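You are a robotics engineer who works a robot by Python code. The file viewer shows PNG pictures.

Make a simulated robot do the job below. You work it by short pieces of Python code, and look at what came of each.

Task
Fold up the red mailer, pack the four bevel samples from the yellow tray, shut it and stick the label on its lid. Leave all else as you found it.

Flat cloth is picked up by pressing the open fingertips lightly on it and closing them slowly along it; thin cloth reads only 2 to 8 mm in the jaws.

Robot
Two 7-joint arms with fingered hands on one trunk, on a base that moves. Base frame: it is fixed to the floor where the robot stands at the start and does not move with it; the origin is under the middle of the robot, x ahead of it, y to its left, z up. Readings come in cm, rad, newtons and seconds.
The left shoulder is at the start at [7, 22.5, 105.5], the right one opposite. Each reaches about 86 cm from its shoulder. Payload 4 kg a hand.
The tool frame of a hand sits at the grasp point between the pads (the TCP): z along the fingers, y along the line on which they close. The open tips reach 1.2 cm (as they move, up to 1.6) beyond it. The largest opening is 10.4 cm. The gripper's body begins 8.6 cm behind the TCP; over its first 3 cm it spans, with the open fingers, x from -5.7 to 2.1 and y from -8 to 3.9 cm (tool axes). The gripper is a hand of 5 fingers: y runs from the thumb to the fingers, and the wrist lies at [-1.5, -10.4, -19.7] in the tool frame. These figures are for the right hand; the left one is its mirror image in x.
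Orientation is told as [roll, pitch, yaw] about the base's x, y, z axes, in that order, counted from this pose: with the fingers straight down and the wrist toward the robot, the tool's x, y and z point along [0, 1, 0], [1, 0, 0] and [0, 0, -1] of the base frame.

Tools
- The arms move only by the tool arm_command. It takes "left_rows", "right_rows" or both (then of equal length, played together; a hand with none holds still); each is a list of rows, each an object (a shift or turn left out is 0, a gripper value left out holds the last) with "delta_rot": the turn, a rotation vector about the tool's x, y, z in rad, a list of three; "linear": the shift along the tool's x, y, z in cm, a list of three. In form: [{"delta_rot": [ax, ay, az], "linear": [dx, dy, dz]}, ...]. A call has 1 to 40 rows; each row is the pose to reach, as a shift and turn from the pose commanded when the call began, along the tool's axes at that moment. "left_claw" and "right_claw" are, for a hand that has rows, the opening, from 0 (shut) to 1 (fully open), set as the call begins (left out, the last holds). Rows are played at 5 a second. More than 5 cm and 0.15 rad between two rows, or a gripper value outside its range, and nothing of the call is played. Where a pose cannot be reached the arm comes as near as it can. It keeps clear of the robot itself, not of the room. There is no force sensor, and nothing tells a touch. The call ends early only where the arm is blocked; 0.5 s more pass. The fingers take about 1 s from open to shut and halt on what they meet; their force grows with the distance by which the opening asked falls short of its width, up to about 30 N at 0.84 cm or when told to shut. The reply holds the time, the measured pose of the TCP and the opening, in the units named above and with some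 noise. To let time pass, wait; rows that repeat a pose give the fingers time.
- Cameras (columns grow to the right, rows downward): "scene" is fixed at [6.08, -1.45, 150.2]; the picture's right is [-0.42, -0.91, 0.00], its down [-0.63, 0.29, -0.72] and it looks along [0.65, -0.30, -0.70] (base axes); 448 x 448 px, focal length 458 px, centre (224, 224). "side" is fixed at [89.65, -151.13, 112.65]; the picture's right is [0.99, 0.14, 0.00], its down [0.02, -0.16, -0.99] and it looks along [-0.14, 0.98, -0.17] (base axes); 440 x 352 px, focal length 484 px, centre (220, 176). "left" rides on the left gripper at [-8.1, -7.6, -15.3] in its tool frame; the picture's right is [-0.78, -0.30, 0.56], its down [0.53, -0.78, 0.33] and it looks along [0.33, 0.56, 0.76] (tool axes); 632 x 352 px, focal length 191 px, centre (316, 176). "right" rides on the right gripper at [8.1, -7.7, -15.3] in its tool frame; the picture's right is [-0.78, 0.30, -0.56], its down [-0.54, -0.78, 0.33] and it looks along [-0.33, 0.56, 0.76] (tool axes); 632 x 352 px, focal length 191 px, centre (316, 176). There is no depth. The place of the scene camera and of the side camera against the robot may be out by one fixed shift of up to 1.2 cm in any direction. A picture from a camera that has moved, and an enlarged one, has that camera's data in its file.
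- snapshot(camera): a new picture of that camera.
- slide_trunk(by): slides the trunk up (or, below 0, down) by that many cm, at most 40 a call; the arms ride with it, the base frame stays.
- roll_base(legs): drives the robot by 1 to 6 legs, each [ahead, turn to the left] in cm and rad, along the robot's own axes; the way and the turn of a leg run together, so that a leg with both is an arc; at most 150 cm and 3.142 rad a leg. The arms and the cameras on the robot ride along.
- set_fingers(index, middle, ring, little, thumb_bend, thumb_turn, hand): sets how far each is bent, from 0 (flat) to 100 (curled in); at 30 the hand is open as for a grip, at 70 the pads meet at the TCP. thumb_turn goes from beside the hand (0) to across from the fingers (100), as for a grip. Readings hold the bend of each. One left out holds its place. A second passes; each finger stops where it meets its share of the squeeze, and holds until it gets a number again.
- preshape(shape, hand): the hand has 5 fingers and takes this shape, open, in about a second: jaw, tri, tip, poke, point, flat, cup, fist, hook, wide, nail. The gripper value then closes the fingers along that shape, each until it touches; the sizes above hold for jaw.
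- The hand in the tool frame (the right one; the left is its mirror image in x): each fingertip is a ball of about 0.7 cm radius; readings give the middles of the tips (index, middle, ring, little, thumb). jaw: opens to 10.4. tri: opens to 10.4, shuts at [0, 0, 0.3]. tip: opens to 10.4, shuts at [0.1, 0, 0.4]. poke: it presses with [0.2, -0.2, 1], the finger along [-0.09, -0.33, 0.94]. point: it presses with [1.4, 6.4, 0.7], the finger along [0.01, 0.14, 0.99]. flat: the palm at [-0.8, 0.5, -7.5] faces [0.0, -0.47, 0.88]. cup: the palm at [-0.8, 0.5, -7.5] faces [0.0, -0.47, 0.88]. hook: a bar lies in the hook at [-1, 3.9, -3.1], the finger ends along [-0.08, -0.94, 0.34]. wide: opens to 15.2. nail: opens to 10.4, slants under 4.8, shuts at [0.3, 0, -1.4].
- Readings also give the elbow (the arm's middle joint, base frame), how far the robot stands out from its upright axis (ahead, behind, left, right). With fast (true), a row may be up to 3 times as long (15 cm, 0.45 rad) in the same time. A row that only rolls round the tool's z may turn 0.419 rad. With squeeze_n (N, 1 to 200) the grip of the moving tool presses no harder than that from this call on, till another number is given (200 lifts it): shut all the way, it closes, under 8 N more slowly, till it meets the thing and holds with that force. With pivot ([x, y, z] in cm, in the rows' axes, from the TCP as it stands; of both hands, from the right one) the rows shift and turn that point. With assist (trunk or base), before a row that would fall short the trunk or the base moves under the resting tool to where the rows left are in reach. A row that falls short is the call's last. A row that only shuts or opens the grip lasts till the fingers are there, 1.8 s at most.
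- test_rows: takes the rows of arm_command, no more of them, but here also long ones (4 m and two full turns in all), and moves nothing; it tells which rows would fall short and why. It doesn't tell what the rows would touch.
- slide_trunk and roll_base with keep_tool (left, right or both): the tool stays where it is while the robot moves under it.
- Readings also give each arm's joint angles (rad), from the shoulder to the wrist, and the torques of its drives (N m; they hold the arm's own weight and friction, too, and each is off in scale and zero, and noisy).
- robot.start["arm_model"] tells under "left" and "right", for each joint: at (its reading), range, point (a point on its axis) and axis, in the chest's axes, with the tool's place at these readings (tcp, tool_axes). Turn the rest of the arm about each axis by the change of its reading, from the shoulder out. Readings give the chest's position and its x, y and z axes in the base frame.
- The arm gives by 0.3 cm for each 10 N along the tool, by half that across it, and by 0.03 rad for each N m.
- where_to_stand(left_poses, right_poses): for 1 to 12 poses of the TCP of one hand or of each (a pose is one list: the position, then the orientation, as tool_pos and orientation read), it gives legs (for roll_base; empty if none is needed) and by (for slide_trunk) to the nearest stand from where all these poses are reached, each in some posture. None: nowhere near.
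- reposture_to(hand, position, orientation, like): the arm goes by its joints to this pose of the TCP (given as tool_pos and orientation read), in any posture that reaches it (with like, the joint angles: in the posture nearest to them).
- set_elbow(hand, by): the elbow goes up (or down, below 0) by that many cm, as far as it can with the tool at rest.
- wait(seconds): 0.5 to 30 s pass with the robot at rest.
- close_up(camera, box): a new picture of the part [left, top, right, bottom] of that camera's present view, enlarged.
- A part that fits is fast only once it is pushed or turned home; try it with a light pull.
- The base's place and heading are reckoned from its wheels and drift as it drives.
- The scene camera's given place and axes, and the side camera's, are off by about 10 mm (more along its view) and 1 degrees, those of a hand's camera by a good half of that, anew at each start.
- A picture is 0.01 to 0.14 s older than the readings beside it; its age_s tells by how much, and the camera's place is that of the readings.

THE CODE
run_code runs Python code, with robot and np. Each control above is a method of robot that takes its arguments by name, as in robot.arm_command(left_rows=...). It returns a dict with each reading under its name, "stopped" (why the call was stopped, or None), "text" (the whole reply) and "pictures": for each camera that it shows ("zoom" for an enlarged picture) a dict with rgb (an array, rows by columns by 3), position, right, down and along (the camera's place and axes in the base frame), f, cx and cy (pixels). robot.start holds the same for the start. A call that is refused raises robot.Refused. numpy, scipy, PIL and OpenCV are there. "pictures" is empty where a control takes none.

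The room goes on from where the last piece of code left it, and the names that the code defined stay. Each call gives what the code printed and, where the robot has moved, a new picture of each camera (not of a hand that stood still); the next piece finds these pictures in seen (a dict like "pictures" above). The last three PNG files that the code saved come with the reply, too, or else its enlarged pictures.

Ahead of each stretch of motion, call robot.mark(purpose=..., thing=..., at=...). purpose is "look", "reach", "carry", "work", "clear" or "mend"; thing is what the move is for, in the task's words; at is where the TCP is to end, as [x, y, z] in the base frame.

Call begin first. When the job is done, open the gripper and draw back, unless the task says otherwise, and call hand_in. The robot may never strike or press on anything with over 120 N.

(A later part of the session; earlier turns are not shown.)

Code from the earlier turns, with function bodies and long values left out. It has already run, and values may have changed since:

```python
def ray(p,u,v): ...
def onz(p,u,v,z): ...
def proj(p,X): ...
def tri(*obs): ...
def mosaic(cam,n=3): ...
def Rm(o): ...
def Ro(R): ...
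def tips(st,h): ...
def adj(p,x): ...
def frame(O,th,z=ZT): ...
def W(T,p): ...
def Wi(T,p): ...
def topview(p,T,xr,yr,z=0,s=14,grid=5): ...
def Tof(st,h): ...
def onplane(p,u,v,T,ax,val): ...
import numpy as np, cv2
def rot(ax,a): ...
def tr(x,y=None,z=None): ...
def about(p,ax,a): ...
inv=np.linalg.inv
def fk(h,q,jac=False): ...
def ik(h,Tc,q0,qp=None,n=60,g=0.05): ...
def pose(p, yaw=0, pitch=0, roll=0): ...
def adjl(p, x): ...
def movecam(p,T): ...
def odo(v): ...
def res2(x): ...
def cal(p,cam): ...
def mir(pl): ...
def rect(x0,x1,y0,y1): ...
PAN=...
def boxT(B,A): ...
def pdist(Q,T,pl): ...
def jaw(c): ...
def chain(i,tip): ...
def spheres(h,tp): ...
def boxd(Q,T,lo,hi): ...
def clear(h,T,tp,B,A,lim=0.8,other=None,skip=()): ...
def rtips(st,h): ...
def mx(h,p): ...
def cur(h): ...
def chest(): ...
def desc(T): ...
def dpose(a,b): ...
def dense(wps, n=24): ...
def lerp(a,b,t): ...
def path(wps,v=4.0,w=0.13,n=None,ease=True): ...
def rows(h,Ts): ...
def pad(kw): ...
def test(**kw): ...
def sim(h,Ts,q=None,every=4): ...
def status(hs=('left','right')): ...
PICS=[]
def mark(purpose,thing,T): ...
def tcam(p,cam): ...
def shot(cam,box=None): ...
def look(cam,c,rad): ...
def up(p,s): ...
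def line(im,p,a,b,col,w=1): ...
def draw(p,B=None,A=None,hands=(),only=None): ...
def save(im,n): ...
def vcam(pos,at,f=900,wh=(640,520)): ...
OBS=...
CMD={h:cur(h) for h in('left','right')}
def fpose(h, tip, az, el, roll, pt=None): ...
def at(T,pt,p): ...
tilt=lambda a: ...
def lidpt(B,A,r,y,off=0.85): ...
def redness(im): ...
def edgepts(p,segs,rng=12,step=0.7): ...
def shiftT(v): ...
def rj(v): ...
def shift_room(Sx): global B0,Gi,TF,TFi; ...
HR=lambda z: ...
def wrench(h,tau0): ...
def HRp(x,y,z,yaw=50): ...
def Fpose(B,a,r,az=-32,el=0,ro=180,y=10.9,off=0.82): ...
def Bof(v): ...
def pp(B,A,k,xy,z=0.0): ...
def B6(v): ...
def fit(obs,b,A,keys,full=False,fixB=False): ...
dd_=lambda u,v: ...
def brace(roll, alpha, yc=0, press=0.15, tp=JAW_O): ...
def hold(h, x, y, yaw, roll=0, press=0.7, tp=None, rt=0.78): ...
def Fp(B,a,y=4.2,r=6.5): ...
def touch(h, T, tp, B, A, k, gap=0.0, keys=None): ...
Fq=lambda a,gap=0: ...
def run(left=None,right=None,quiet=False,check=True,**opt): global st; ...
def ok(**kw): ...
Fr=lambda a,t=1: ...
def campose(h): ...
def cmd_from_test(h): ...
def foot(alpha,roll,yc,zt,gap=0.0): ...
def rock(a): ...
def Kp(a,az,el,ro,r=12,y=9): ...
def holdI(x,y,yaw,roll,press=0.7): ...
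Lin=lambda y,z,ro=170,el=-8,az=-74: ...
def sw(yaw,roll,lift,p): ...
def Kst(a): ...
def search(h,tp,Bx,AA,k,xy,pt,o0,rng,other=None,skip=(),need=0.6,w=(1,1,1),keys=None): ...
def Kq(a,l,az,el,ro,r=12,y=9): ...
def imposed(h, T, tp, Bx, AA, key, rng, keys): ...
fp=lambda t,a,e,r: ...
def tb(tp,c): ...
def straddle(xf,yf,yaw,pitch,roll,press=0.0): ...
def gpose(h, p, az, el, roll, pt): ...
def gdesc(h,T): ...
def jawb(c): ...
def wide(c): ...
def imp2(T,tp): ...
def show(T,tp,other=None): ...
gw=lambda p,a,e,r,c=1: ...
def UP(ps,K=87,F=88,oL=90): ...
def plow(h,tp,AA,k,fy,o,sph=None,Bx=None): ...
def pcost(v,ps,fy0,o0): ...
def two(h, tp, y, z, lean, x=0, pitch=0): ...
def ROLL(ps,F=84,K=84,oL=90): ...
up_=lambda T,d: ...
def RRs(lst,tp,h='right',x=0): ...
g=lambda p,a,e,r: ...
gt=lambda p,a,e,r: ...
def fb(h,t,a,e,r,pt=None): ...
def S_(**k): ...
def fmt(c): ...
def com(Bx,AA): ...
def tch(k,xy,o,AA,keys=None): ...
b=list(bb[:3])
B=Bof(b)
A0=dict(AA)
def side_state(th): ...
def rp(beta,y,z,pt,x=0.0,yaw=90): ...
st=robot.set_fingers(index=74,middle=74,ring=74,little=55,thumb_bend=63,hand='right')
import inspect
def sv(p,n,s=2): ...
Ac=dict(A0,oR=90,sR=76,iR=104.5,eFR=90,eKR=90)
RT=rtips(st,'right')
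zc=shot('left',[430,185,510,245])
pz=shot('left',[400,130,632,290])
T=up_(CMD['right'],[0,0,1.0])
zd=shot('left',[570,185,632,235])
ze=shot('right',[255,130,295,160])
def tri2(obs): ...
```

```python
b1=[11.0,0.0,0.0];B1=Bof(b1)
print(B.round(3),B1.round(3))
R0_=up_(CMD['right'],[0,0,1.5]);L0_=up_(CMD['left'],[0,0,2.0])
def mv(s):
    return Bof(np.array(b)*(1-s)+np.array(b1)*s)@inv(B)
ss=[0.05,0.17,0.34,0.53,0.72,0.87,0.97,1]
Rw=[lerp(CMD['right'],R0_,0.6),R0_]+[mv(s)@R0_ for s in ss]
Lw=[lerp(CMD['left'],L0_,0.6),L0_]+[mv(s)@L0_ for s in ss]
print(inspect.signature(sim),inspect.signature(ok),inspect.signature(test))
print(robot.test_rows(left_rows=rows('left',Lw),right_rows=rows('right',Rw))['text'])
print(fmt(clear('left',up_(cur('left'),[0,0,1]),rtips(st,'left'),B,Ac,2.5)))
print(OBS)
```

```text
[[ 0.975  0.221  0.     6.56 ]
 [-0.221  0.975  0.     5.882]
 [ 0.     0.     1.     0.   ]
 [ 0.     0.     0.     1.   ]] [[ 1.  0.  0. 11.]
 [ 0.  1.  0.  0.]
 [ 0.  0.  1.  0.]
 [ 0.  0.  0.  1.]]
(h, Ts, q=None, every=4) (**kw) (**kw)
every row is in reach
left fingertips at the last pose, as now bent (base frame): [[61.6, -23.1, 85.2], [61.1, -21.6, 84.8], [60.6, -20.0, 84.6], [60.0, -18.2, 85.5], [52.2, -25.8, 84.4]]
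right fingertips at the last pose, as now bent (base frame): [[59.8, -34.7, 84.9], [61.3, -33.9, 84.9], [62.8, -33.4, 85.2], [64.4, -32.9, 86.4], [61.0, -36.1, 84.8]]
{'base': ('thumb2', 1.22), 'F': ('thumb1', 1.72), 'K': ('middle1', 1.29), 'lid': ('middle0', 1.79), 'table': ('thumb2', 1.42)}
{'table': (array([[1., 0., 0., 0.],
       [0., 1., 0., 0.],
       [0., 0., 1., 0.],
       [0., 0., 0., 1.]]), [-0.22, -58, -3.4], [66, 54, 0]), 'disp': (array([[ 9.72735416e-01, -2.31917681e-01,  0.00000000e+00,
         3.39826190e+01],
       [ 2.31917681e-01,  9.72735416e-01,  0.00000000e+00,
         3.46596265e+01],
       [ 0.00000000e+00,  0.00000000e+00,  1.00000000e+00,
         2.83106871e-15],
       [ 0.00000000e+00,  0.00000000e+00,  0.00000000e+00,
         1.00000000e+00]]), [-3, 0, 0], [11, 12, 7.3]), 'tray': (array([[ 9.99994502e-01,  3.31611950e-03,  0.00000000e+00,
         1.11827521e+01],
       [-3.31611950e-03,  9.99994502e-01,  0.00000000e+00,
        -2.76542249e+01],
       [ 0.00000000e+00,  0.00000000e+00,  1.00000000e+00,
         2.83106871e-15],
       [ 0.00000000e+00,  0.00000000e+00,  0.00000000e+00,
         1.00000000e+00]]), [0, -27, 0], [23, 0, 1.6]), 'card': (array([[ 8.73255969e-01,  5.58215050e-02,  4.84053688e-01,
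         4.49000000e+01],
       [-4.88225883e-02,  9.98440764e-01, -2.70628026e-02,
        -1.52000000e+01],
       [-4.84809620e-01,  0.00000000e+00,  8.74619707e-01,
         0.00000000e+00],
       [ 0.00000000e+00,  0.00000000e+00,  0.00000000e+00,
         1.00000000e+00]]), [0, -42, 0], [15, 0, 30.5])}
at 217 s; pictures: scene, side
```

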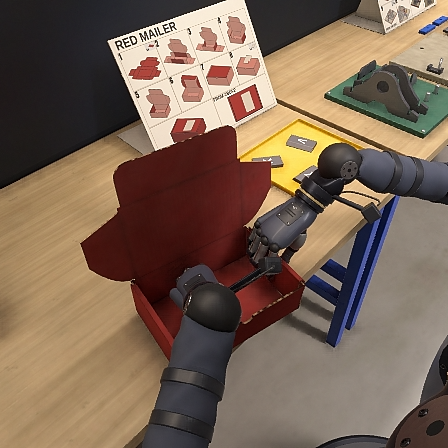

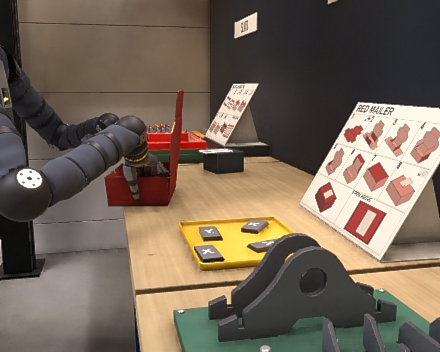

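```python
R0_=up_(CMD['right'],[0,0,1.7])
Rw=[lerp(CMD['right'],R0_,0.6),R0_]+[mv(s)@R0_ for s in ss]
mark('carry','red mailer: slide it fully onto the table',Rw[-1])
run(left=Lw,right=Rw)
b=list(b1);B=Bof(b)
Ac=dict(A0,oR=90,sR=82,iR=98,eFR=90,eKR=90)
pS=shot('scene');pD=shot('side');pL=shot('left');pR=shot('right')
save(draw(up(look('scene',[11,0,12],24),2),B,Ac),'a.png')
save(draw(up(pL,2),B,Ac),'b.png');save(draw(up(pR,2),B,Ac),'c.png')
```

```text
t 219.9
left ([10.8, -0.01, 2.92], [-2.5, 4.4, -18.4]) err [0.05 0.01 0.16] [-0.5 -1.  -0.1] open 8.15 [38.0, 38.0, 38.0, 38.0, 39.0, 98.0] 
   q [0.609, 0.414, -0.974, 1.993, 0.279, -1.323, 1.154] tau [11.13, 0.68, 4.45, 4.84, -0.59, 0.83, -0.05] elb [-14.  34.  11.] 
   tips [[15.66, -0.91, 3.17], [15.83, 0.8, 2.59], [15.85, 2.42, 2.42], [15.98, 4.35, 3.36], [5.79, 0.1, 2.18]]
right ([10.35, -12.19, 3.28], [89.9, 9.3, -0.1]) err [-0.1  -0.15  0.19] [ 0.3 -0.1 -0.1] open 0.97 [66.0, 67.0, 67.0, 68.0, 67.0, 100.0] 
   q [0.649, 0.661, -0.663, 1.66, 1.55, -1.325, -0.965] tau [14.75, 5.27, 6.35, 4.8, 1.07, 0.55, -0.07] elb [-14. -41.  15.] 
   tips [[9.72, -10.91, 3.07], [11.52, -11.08, 3.14], [13.09, -11.13, 3.46], [14.57, -11.29, 4.66], [10.23, -12.93, 3.03]]
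at 220 s; pictures: scene, right, left, side, a.png, b.png, c.png
```

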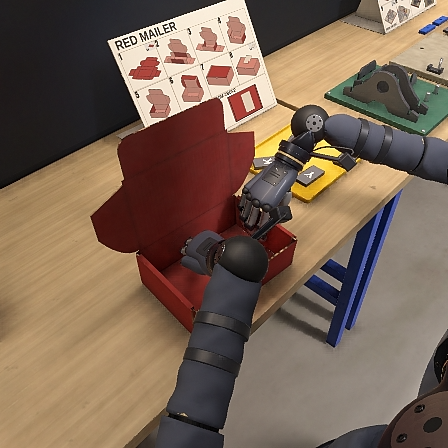

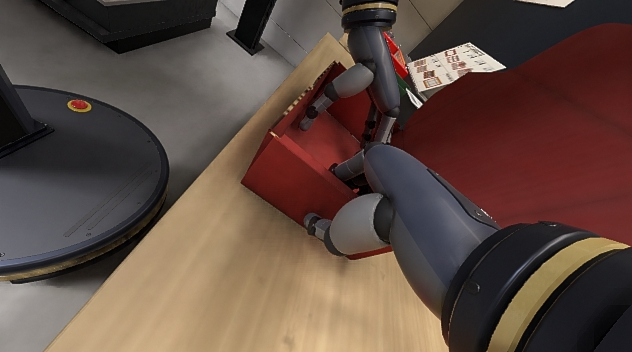

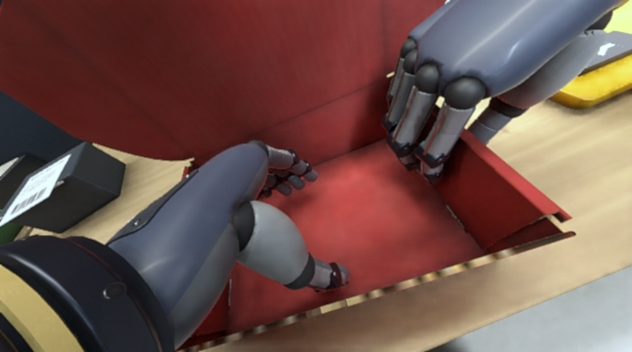

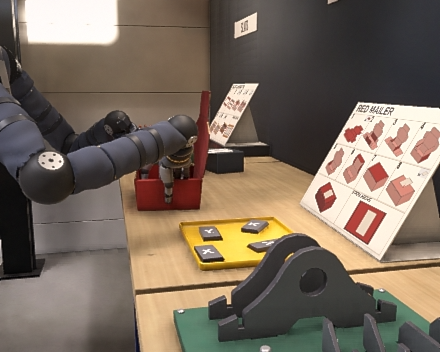

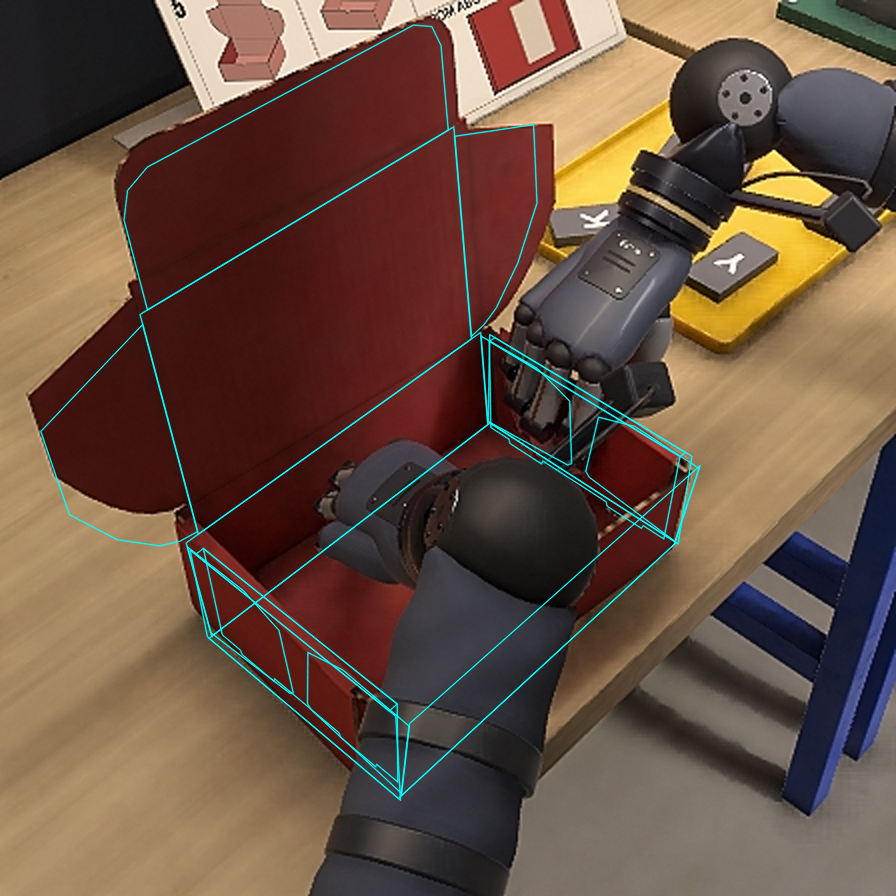

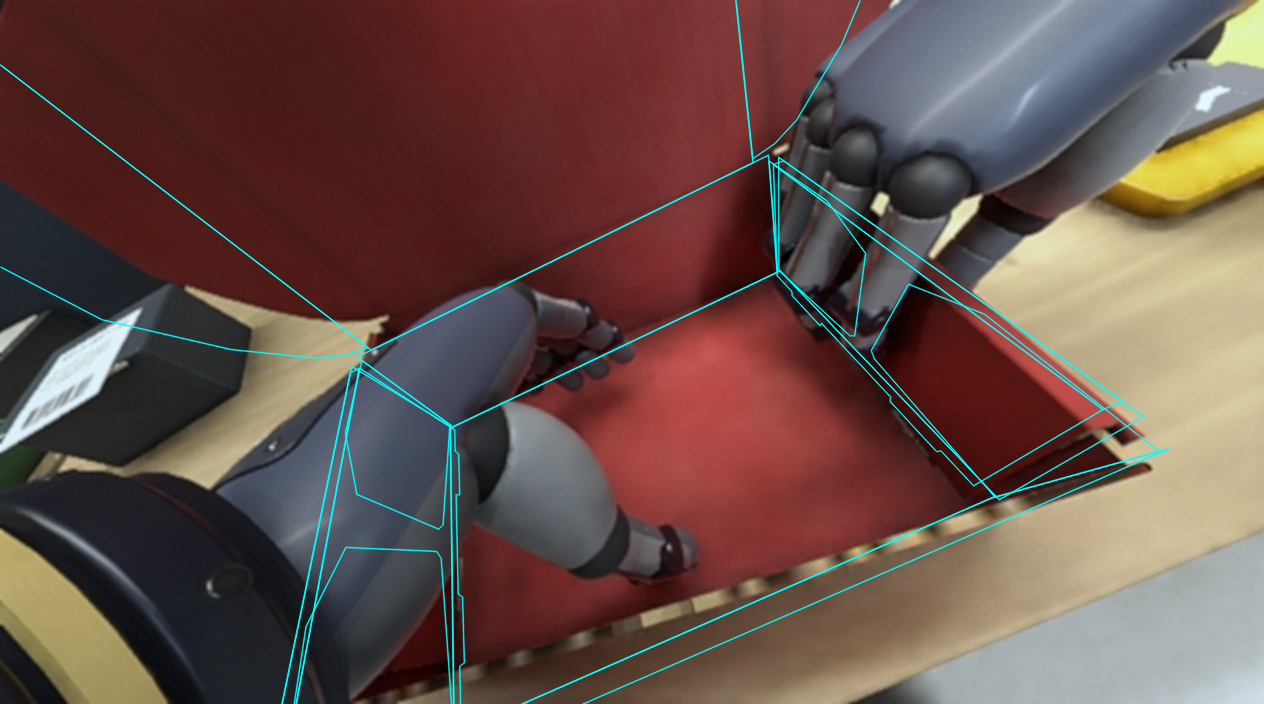

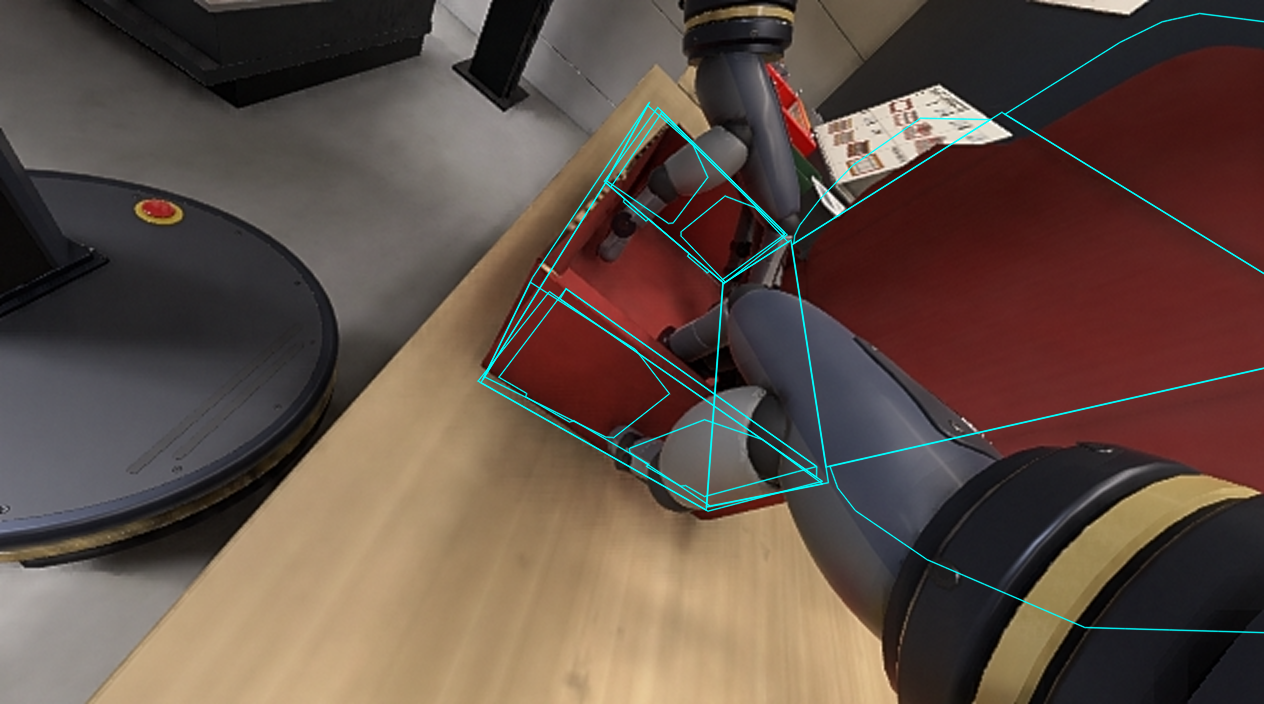

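```python
for k in ('base','F','K','lid','tuck','dL','dR','oR','oL','sR','iR'):print(k,PAN[k][0],PAN[k][1],np.round(PAN[k][3],2).tolist())
zs=up(look('scene',[11,0,12],24),2);uL=up(pL,2);uR=up(pR,2)
```

```text
base None None [[-7.65, -12.05], [7.65, -12.05], [7.65, 12.05], [-7.65, 12.05]]
F base (-7.65, 0) [[-15.25, -11.85], [-7.65, -11.85], [-7.65, 11.85], [-15.25, 11.85]]
K base (7.65, 0) [[7.65, -11.85], [15.3, -11.85], [15.3, 11.85], [7.65, 11.85]]
lid K (15.3, 0) [[15.3, -11.0], [30.2, -11.0], [30.2, 11.0], [15.3, 11.0]]
tuck lid (30.2, 0) [[30.2, -10.55], [35.3, -10.55], [36.6, -10.0], [37.2, -8.7], [37.2, 8.7], [36.6, 10.0], [35.3, 10.55], [30.2, 10.55]]
dL lid (0, 11.0) [[15.5, 11.0], [15.7, 12.2], [16.3, 13.4], [18.5, 15.6], [21.85, 17.62], [27.3, 17.62], [29.6, 11.0]]
dR lid (0, -11.0) [[15.5, -11.0], [15.7, -12.2], [16.3, -13.4], [18.5, -15.6], [21.85, -17.62], [27.3, -17.62], [29.6, -11.0]]
oR base (0, -12.05) [[-7.8, -12.05], [7.8, -12.05], [7.8, -19.7], [-7.8, -19.7]]
oL base (0, 12.05) [[-7.8, 12.05], [7.8, 12.05], [7.8, 19.7], [-7.8, 19.7]]
sR oR (0, -19.7) [[-7.35, -19.7], [7.35, -19.7], [7.35, -20.25], [-7.35, -20.25]]
iR sR (0, -20.25) [[-7.35, -20.25], [7.35, -20.25], [7.08, -27.62], [5.5, -27.62], [5.4, -27.95], [2.7, -27.95], [2.6, -27.62], [-2.6, -27.62], [-2.7, -27.95], [-5.4, -27.95], [-5.5, -27.62], [-7.08, -27.62]]
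at 220 s; pictures: 748_zoom.png
```

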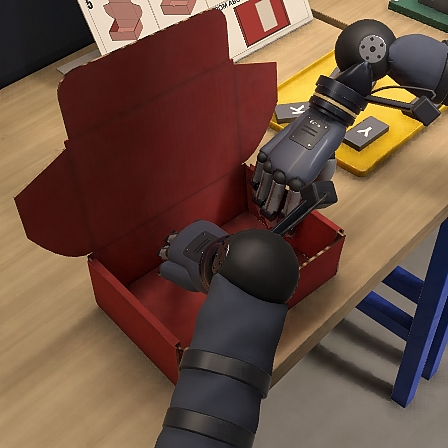

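```python
obs=[(zs,'dL',(27.3,17.62),(27,396)),(zs,'dR',(27.3,-17.62),(553,125)),(zs,'oL',(7.8,19.7),(177,512)),(zs,'F',(-15.25,-11.85),(692,467)),
 (uL,'oR',(-7.8,-19.7),(1141,441)),(uL,'F',(-15.25,-11.85),(1152,467)),(uL,'oL',(7.8,19.7),(378,334)),
 (uR,'base',(-7.8,-12.1),(482,365)),(uR,'oR',(-7.8,-19.7),(556,277)),(uR,'oL',(-7.8,19.7),(676,122))]
bb,AA=fit(obs,[11.5,0.5,-4],Ac,['F','K','lid'],full=True)
save(draw(zs,B6(bb),AA),'a.png');save(draw(uL,B6(bb),AA),'b.png');save(draw(uR,B6(bb),AA),'c.png')
```

```text
b [11.76 -0.18 -5.66  0.11  0.9  -0.29] {'F': 84.8, 'K': 74.0, 'lid': 16.9, 'eFL': 90.0, 'eKL': 90.0, 'oL': 90.0, 'sL': 88.0, 'iL': 92.0, 'eKR': 90.0, 'eFR': 90.0, 'oR': 90.0, 'sR': 82.0, 'iR': 98.0} res mm [0.2, 0.2, -0.2, -0.2, 1.9, 5.4, 0.9, 1.1, -0.7, -1.7, -0.1, -1.7, -2.3, -0.8, -1.6, 0.0, -0.9, -2.1, 3.3, 0.9]
at 220 s; pictures: a.png, b.png, c.png
```

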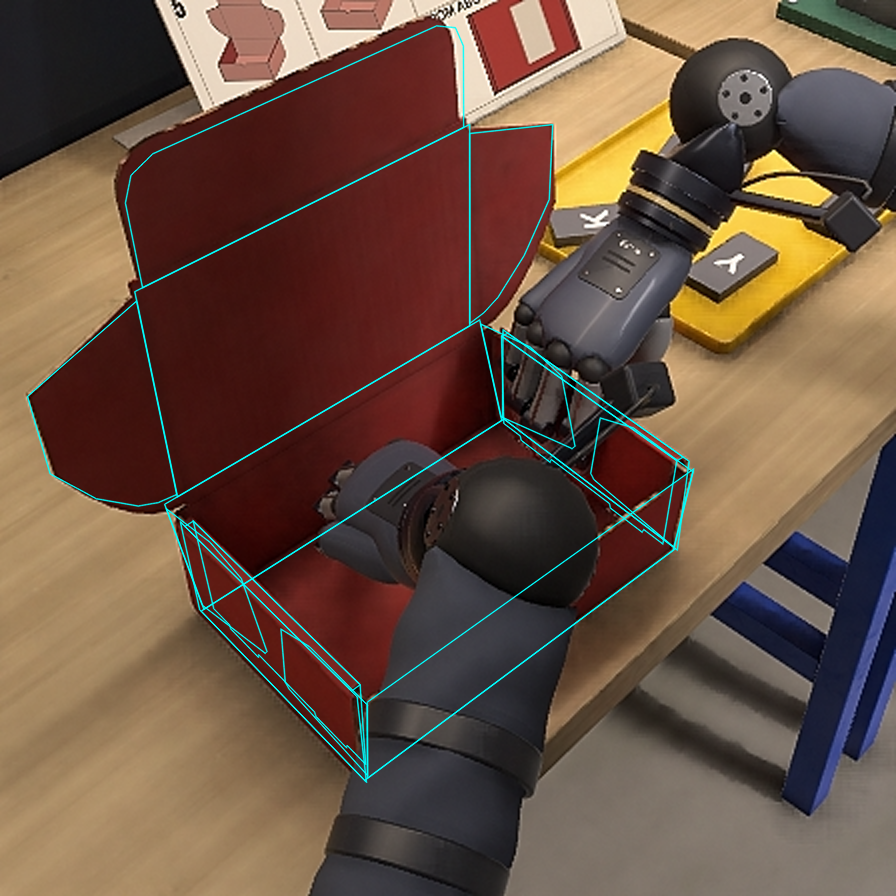

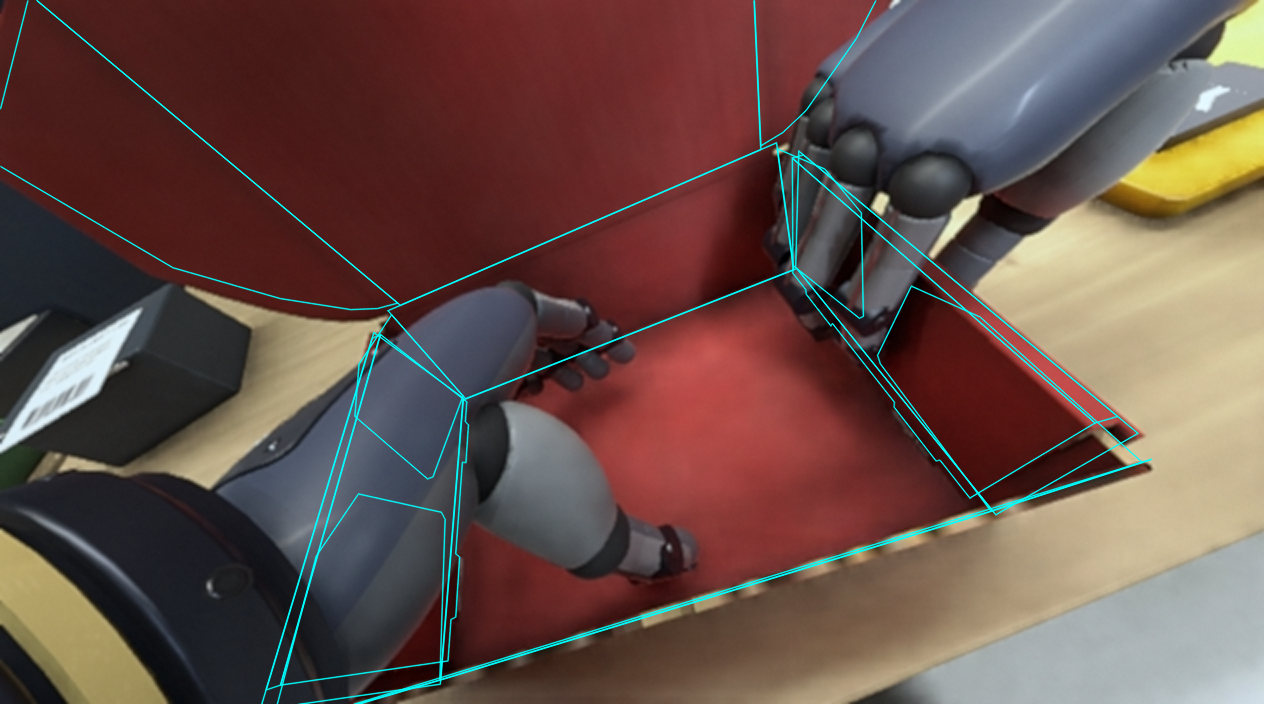

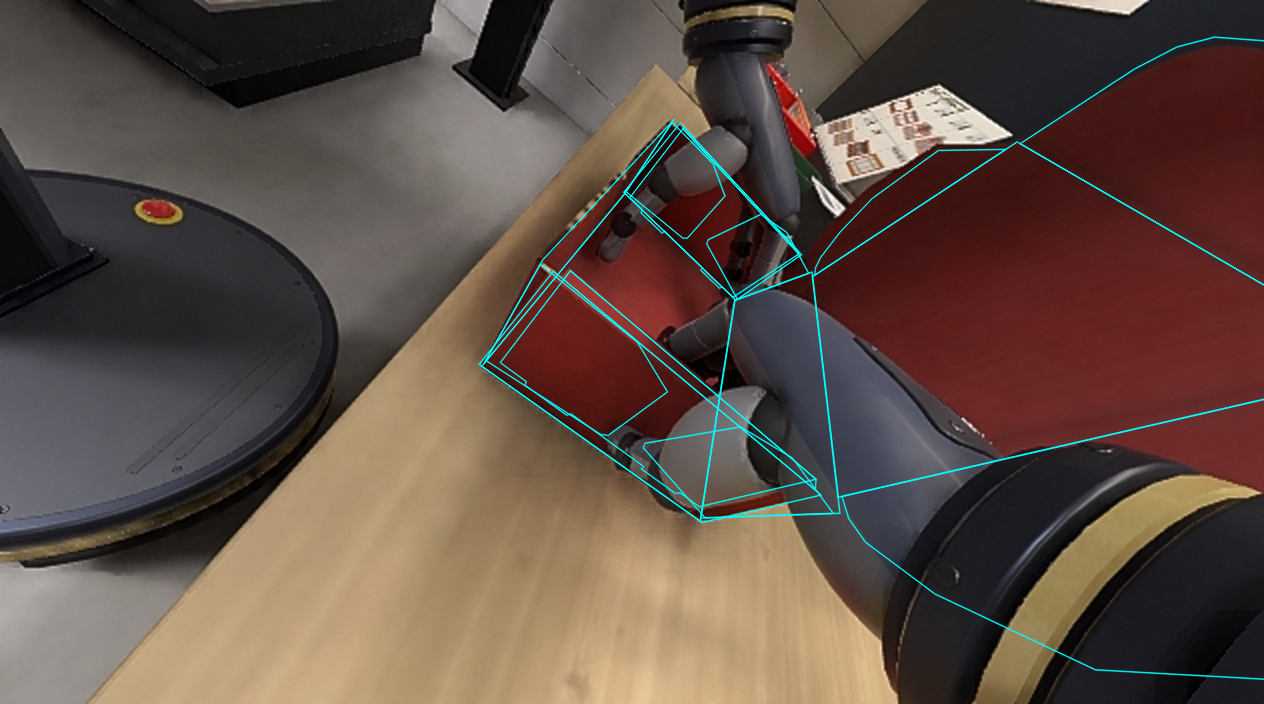

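```python
bb,AA=fit(obs,[11.5,0.5,-4],Ac,['F','lid'])
b=list(bb[:3]);B=Bof(b);Ac=AA
LT=rtips(st,'left')
Lp=up_(CMD['left'],[0.5,0,-1.8])
print('L',fmt(clear('left',up_(cur('left'),[0.5,0,-1.1]),LT,B,Ac,2.5)))
print('R tips box',W(inv(B)@cur('right'),rtips(st,'right')).round(2), desc(inv(B)@cur('right')))
for c in (0.5,0.6,0.7):print(c,jaw(c).round(2).tolist())
```

```text
b [11.8  -0.1  -5.33  0.    0.    0.  ] {'F': 84.6, 'K': 84.5, 'lid': -0.6, 'eFL': 90.0, 'eKL': 90.0, 'oL': 90.0, 'sL': 88.0, 'iL': 92.0, 'eKR': 90.0, 'eFR': 90.0, 'oR': 90.0, 'sR': 82.0, 'iR': 98.0} res mm [0.7, -0.5, 0.2, -1.0, 1.9, 6.3, 1.0, 3.4, -2.6, -0.4, -1.8, -0.2, -4.0, 0.2, -1.6, 1.7, -2.4, -0.5, 0.9, 1.2]
L {'base': ('thumb2', 0.08), 'F': ('thumb1', 1.26), 'K': ('middle1', 1.67), 'table': ('thumb2', 0.28)}
R tips box [[ -1.06 -10.96   3.07]
 [  0.74 -10.96   3.14]
 [  2.31 -10.87   3.46]
 [  3.8  -10.89   4.66]
 [ -0.37 -12.93   3.03]] ([-0.32, -12.18, 3.28], [95.3, 9.3, -0.1])
0.5 [[0.6, 3.3, 0.35], [-1.1, 3.3, 0.4], [-2.75, 3.4, 0.0], [-4.25, 3.35, -1.55], [0.0, -3.4, 0.25]]
0.6 [[0.6, 3.82, 0.34], [-1.1, 3.82, 0.4], [-2.76, 3.92, 0.0], [-4.26, 3.82, -1.62], [0.0, -3.92, 0.24]]
0.7 [[0.6, 4.34, 0.33], [-1.1, 4.34, 0.4], [-2.77, 4.44, 0.0], [-4.27, 4.29, -1.69], [0.0, -4.44, 0.23]]
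at 220 s; pictures: none, as the robot has not moved
```

```python
J=jaw(0.6);m3=J[:3].mean(0)
def ridge(z,y=-11.45,x=0.3):
    T=pose([0,0,0],90,9,0);v=W(T,J[:3]);T=rot('y',np.degrees(np.arctan2(v[2,2]-v[0,2],v[2,0]-v[0,0]))*0.8)@T
    return B@tr(np.array([x,y,z])-T[:3,:3]@m3)@T
print(W(inv(B)@ridge(9.3),J).round(2))
R1=up_(CMD['right'],[0,0,0.3]);R2=up_(CMD['right'],[0,-0.6,4.0]);R3=up_(ridge(9.6),[0,1.0,0]);R4=ridge(9.3)
Rw=[CMD['right'],R1]+path([R1,R2,R3,R4],n=6)
Lw=[lerp(CMD['left'],Lp,s) for s in (0.45,0.8,1)]
for T in Rw[2:]:print(desc(inv(B)@T),fmt(clear('right',T,J,B,Ac,1.2,other=('left',Lp,LT))))
mark('reach','red mailer: top of the right inner wall',R4)
run(left=Lw,right=Rw,right_claw=0.6,squeeze_n=200)
RT=rtips(st,'right');print(W(inv(B)@cur('right'),RT).round(2))
za=shot('left',[410,170,530,260]);sv(za,'a',2)
pR=shot('right');save(draw(up(pR,2),B,Ac,only=['oR','sR']),'b.png')
```

```text
[[ -1.39 -11.47   9.34]
 [  0.3  -11.46   9.14]
 [  1.99 -11.42   9.41]
 [  3.62 -11.77  10.87]
 [ -0.88 -19.13   8.19]]
([-0.23, -12.08, 4.35], [95.3, 9.0, 0.0]) {}
([-0.23, -12.32, 5.96], [95.3, 9.0, 0.0]) {}
([-0.31, -12.87, 7.77], [94.5, 9.0, 0.6]) {}
([-0.57, -13.42, 8.79], [91.5, 9.0, 3.1]) {}
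([-0.82, -14.38, 9.33], [89.2, 9.0, 4.8]) {'sR': ('middle2', 1.05), 'iR': ('middle2', 1.05)}
([-0.81, -15.29, 9.03], [89.2, 9.0, 4.8]) {'oR': ('middle2', 0.69), 'sR': ('middle2', 0.5), 'iR': ('middle2', 0.5)}
t 222.6
left ([11.36, 0.05, 1.64], [-2.6, 3.8, -18.6]) err [0.11 0.12 0.68] [-0.6 -0.4 -0.2] open 8.25 [38.0, 38.0, 38.0, 38.0, 38.0, 98.0] 
   q [0.602, 0.408, -0.976, 1.948, 0.284, -1.283, 1.141] tau [8.03, 1.38, 2.58, 2.22, -0.68, 0.2, -0.24] elb [-15.  34.  11.] 
   tips [[16.23, -0.86, 1.84], [16.39, 0.84, 1.25], [16.41, 2.47, 1.08], [16.55, 4.4, 2.02], [6.28, 0.17, 1.02]]
right ([9.52, -15.28, 9.15], [84.2, 9.3, 4.7]) err [-0.05 -0.03  0.11] [ 0.3 -0.2  0.3] open 6.0 [46.0, 46.0, 46.0, 46.0, 48.0, 100.0] 
   q [0.696, 0.752, -0.588, 1.737, 1.642, -1.41, -0.789] tau [14.58, 5.42, 6.26, 4.4, 0.94, 0.57, -0.03] elb [-14. -44.  17.] 
   tips [[9.36, -11.41, 9.37], [10.92, -11.6, 9.32], [12.64, -11.68, 9.54], [14.3, -11.88, 10.75], [9.07, -19.16, 8.23]]
[[ -1.38 -11.5    9.37]
 [  0.19 -11.54   9.32]
 [  1.92 -11.46   9.54]
 [  3.59 -11.5   10.75]
 [ -0.95 -19.24   8.23]]
at 223 s; pictures: scene, right, left, side, a.png, b.png
```

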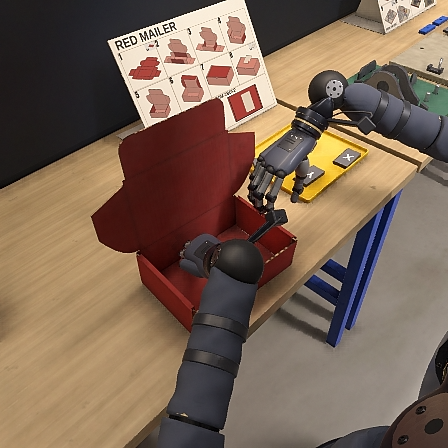

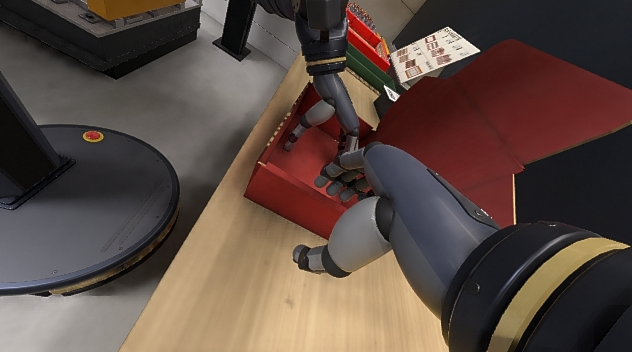

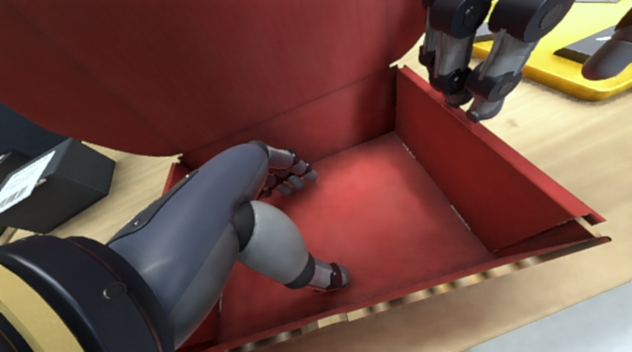

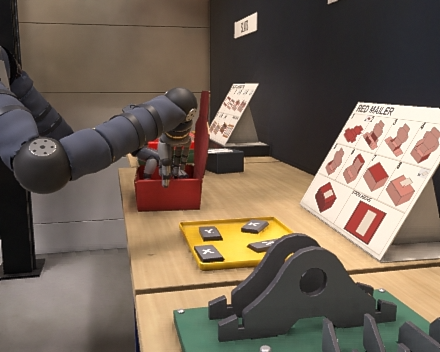

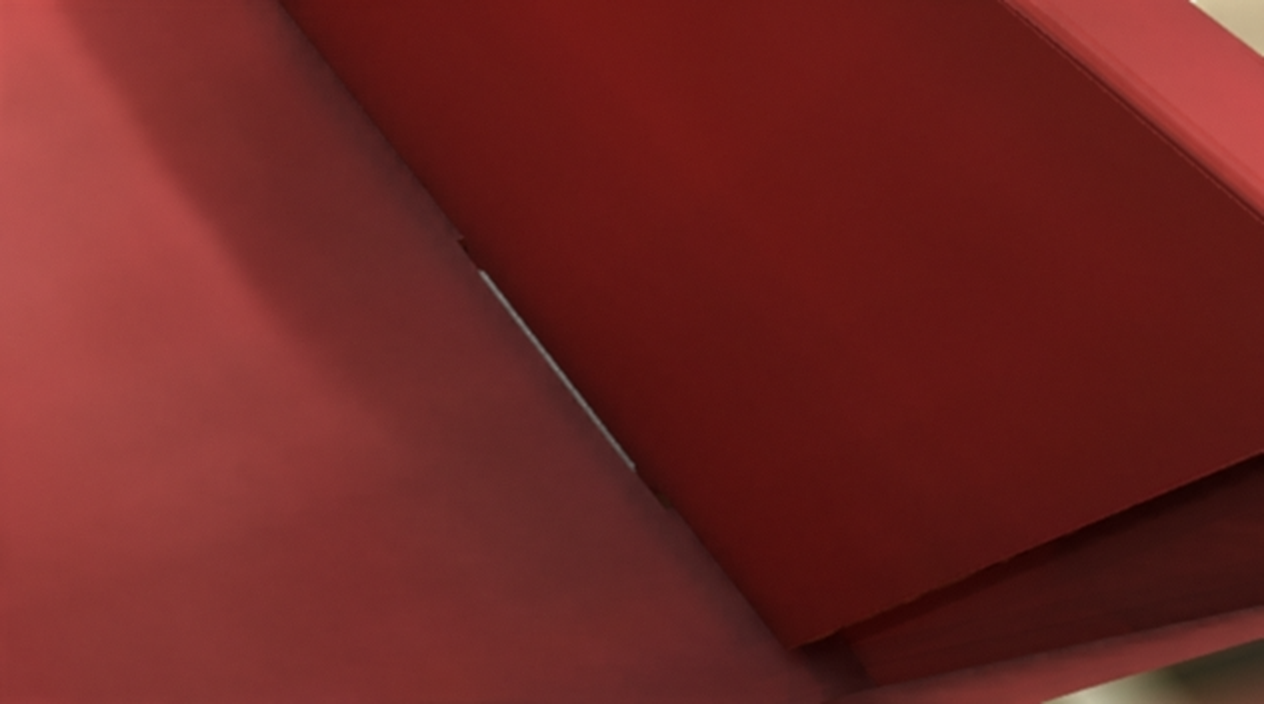

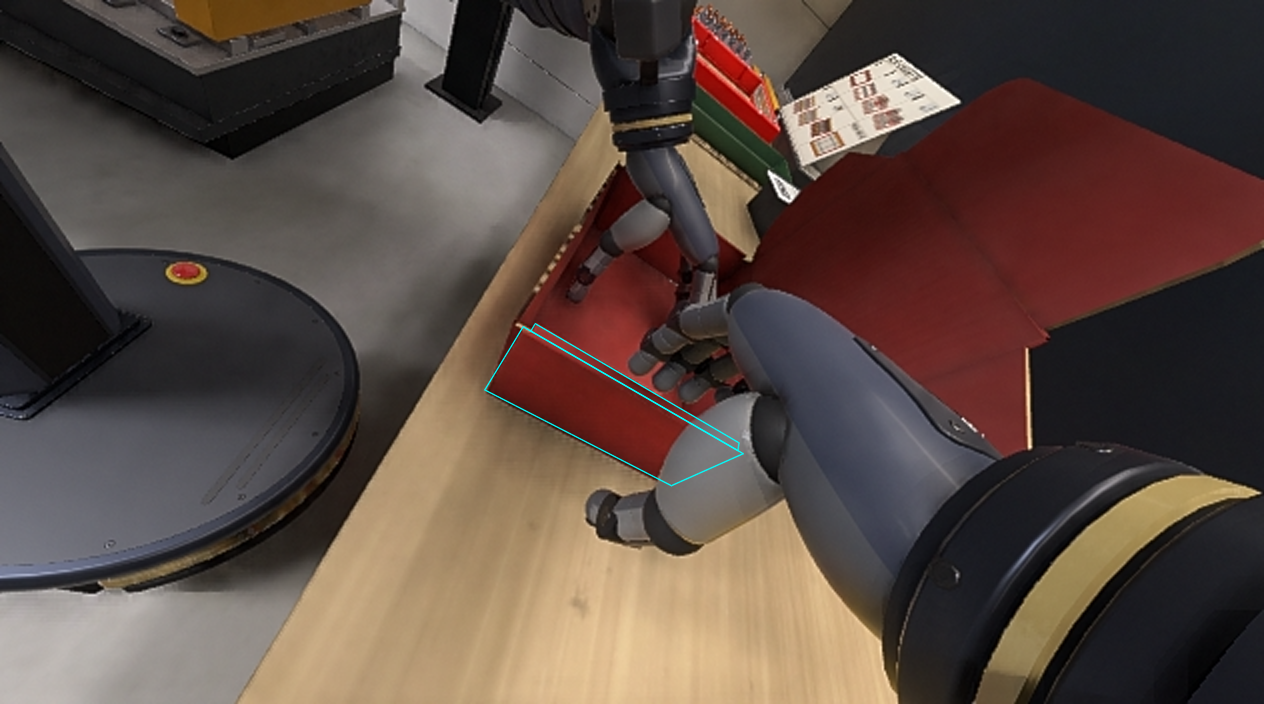

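```python
T=up_(CMD['right'],[0,0.05,-1.75])
mark('work','red mailer: press the top of the right inner wall down',T)
run(right=[lerp(CMD['right'],T,s) for s in (0.4,0.7,0.9,1)])
RT=rtips(st,'right');print(W(inv(B)@cur('right'),RT).round(2))
zb=shot('left',[410,170,530,260]);sv(zb,'a',2)
zc=shot('left',[380,50,632,260]);sv(zc,'b',2)
```

```text
t 223.9
right ([9.58, -15.14, 8.03], [84.2, 10.3, 4.2]) err [0.01 0.06 0.74] [ 1.3 -0.8  0.1] open 6.12 [46.0, 46.0, 46.0, 46.0, 48.0, 100.0] 
   q [0.668, 0.747, -0.583, 1.723, 1.641, -1.382, -0.829] tau [8.63, 6.2, 1.91, 1.97, -0.68, -0.68, -0.09] elb [-15. -44.  17.] 
   tips [[9.42, -11.27, 8.32], [10.98, -11.36, 8.35], [12.7, -11.55, 8.52], [14.35, -11.77, 9.74], [9.13, -19.0, 7.04]]
[[ -1.33 -11.35   8.32]
 [  0.23 -11.29   8.35]
 [  1.97 -11.32   8.52]
 [  3.63 -11.38   9.74]
 [ -0.91 -19.07   7.04]]
at 224 s; pictures: scene, right, side, a.png, b.png
```

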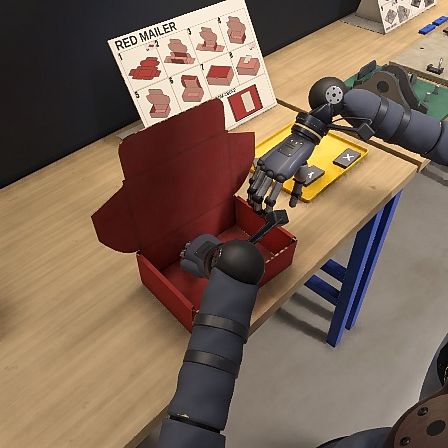

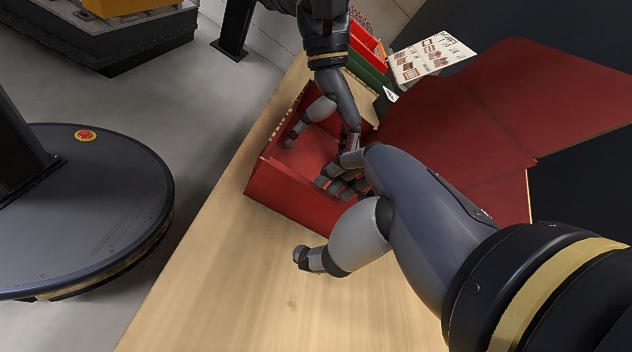

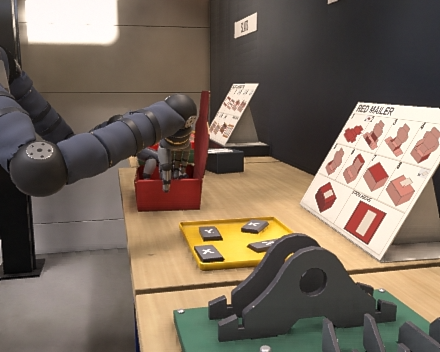

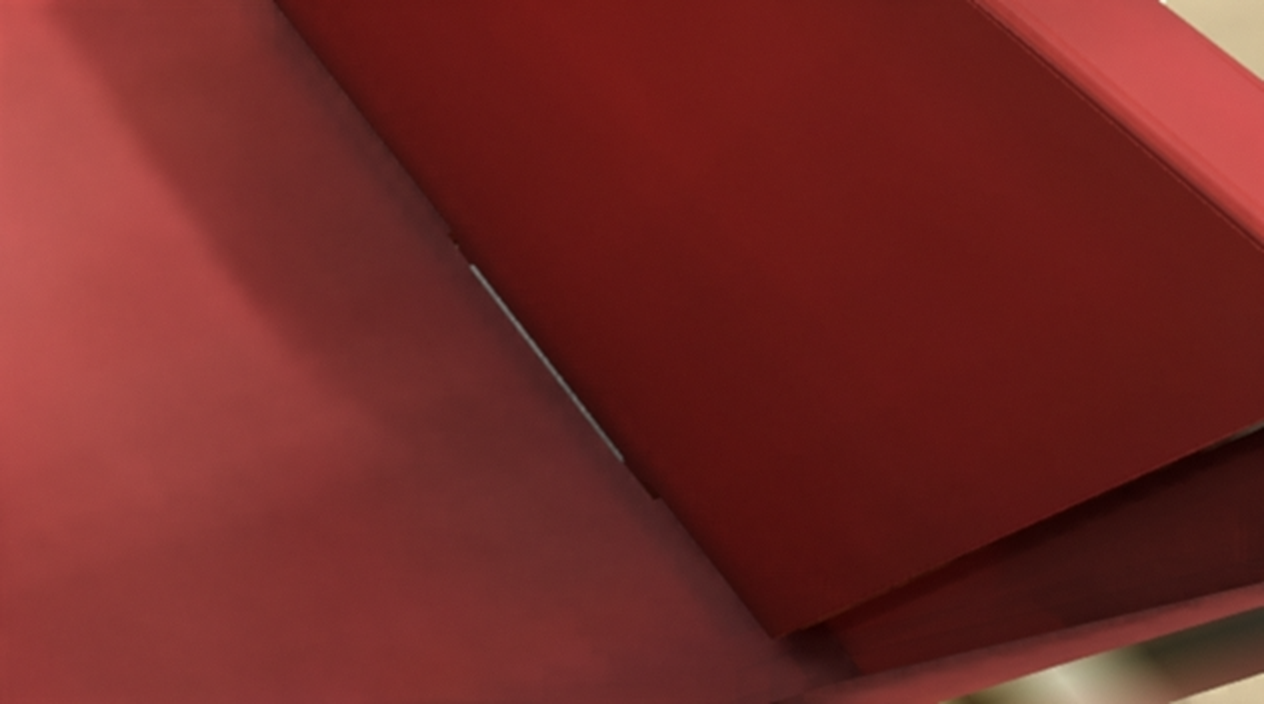

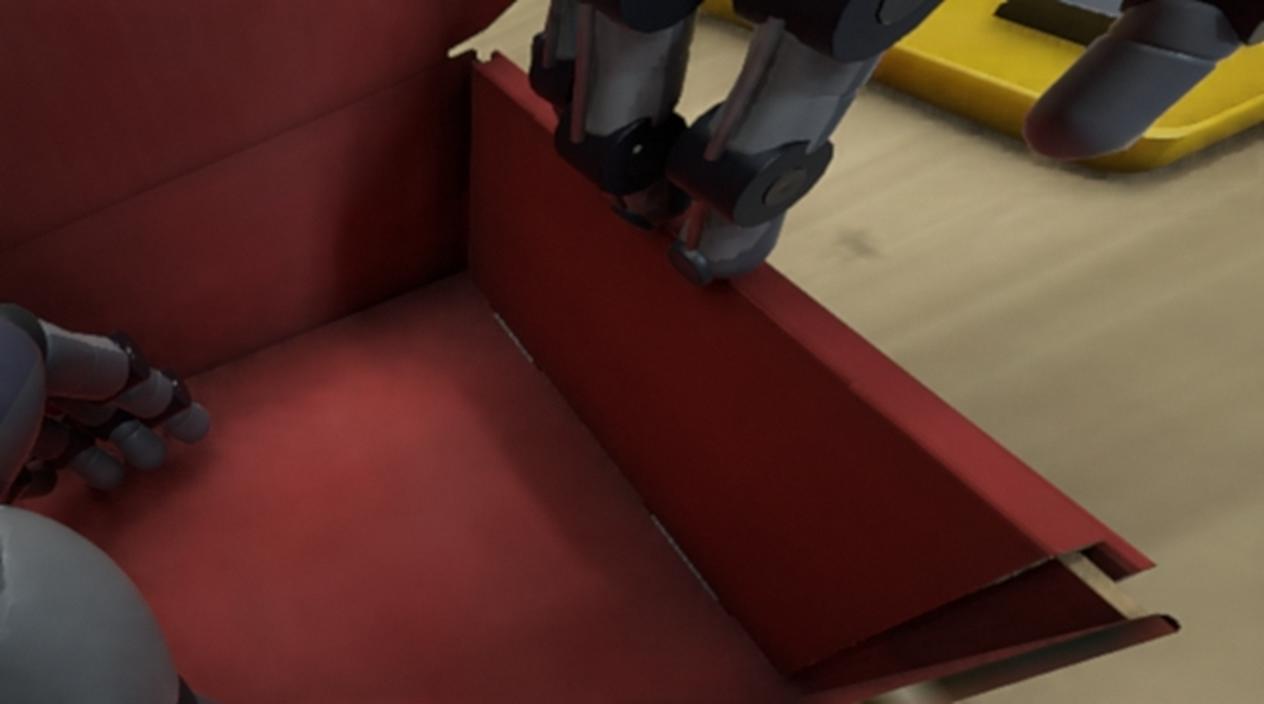

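```python
t1=up(look('scene',[21,-41,1],17),2);t2=up(look('side',[21,-41,1],15),3)
save(t1['rgb'],'a.png');save(t2['rgb'],'b.png')
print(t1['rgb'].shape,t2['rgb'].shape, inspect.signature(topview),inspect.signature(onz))
print([ (i,list(p.keys())) for i,p in enumerate(PICS)][:5],len(PICS))
```

```text
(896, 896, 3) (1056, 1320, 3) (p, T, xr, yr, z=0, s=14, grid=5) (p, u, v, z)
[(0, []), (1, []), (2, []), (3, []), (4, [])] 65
at 224 s; pictures: a.png, b.png
```

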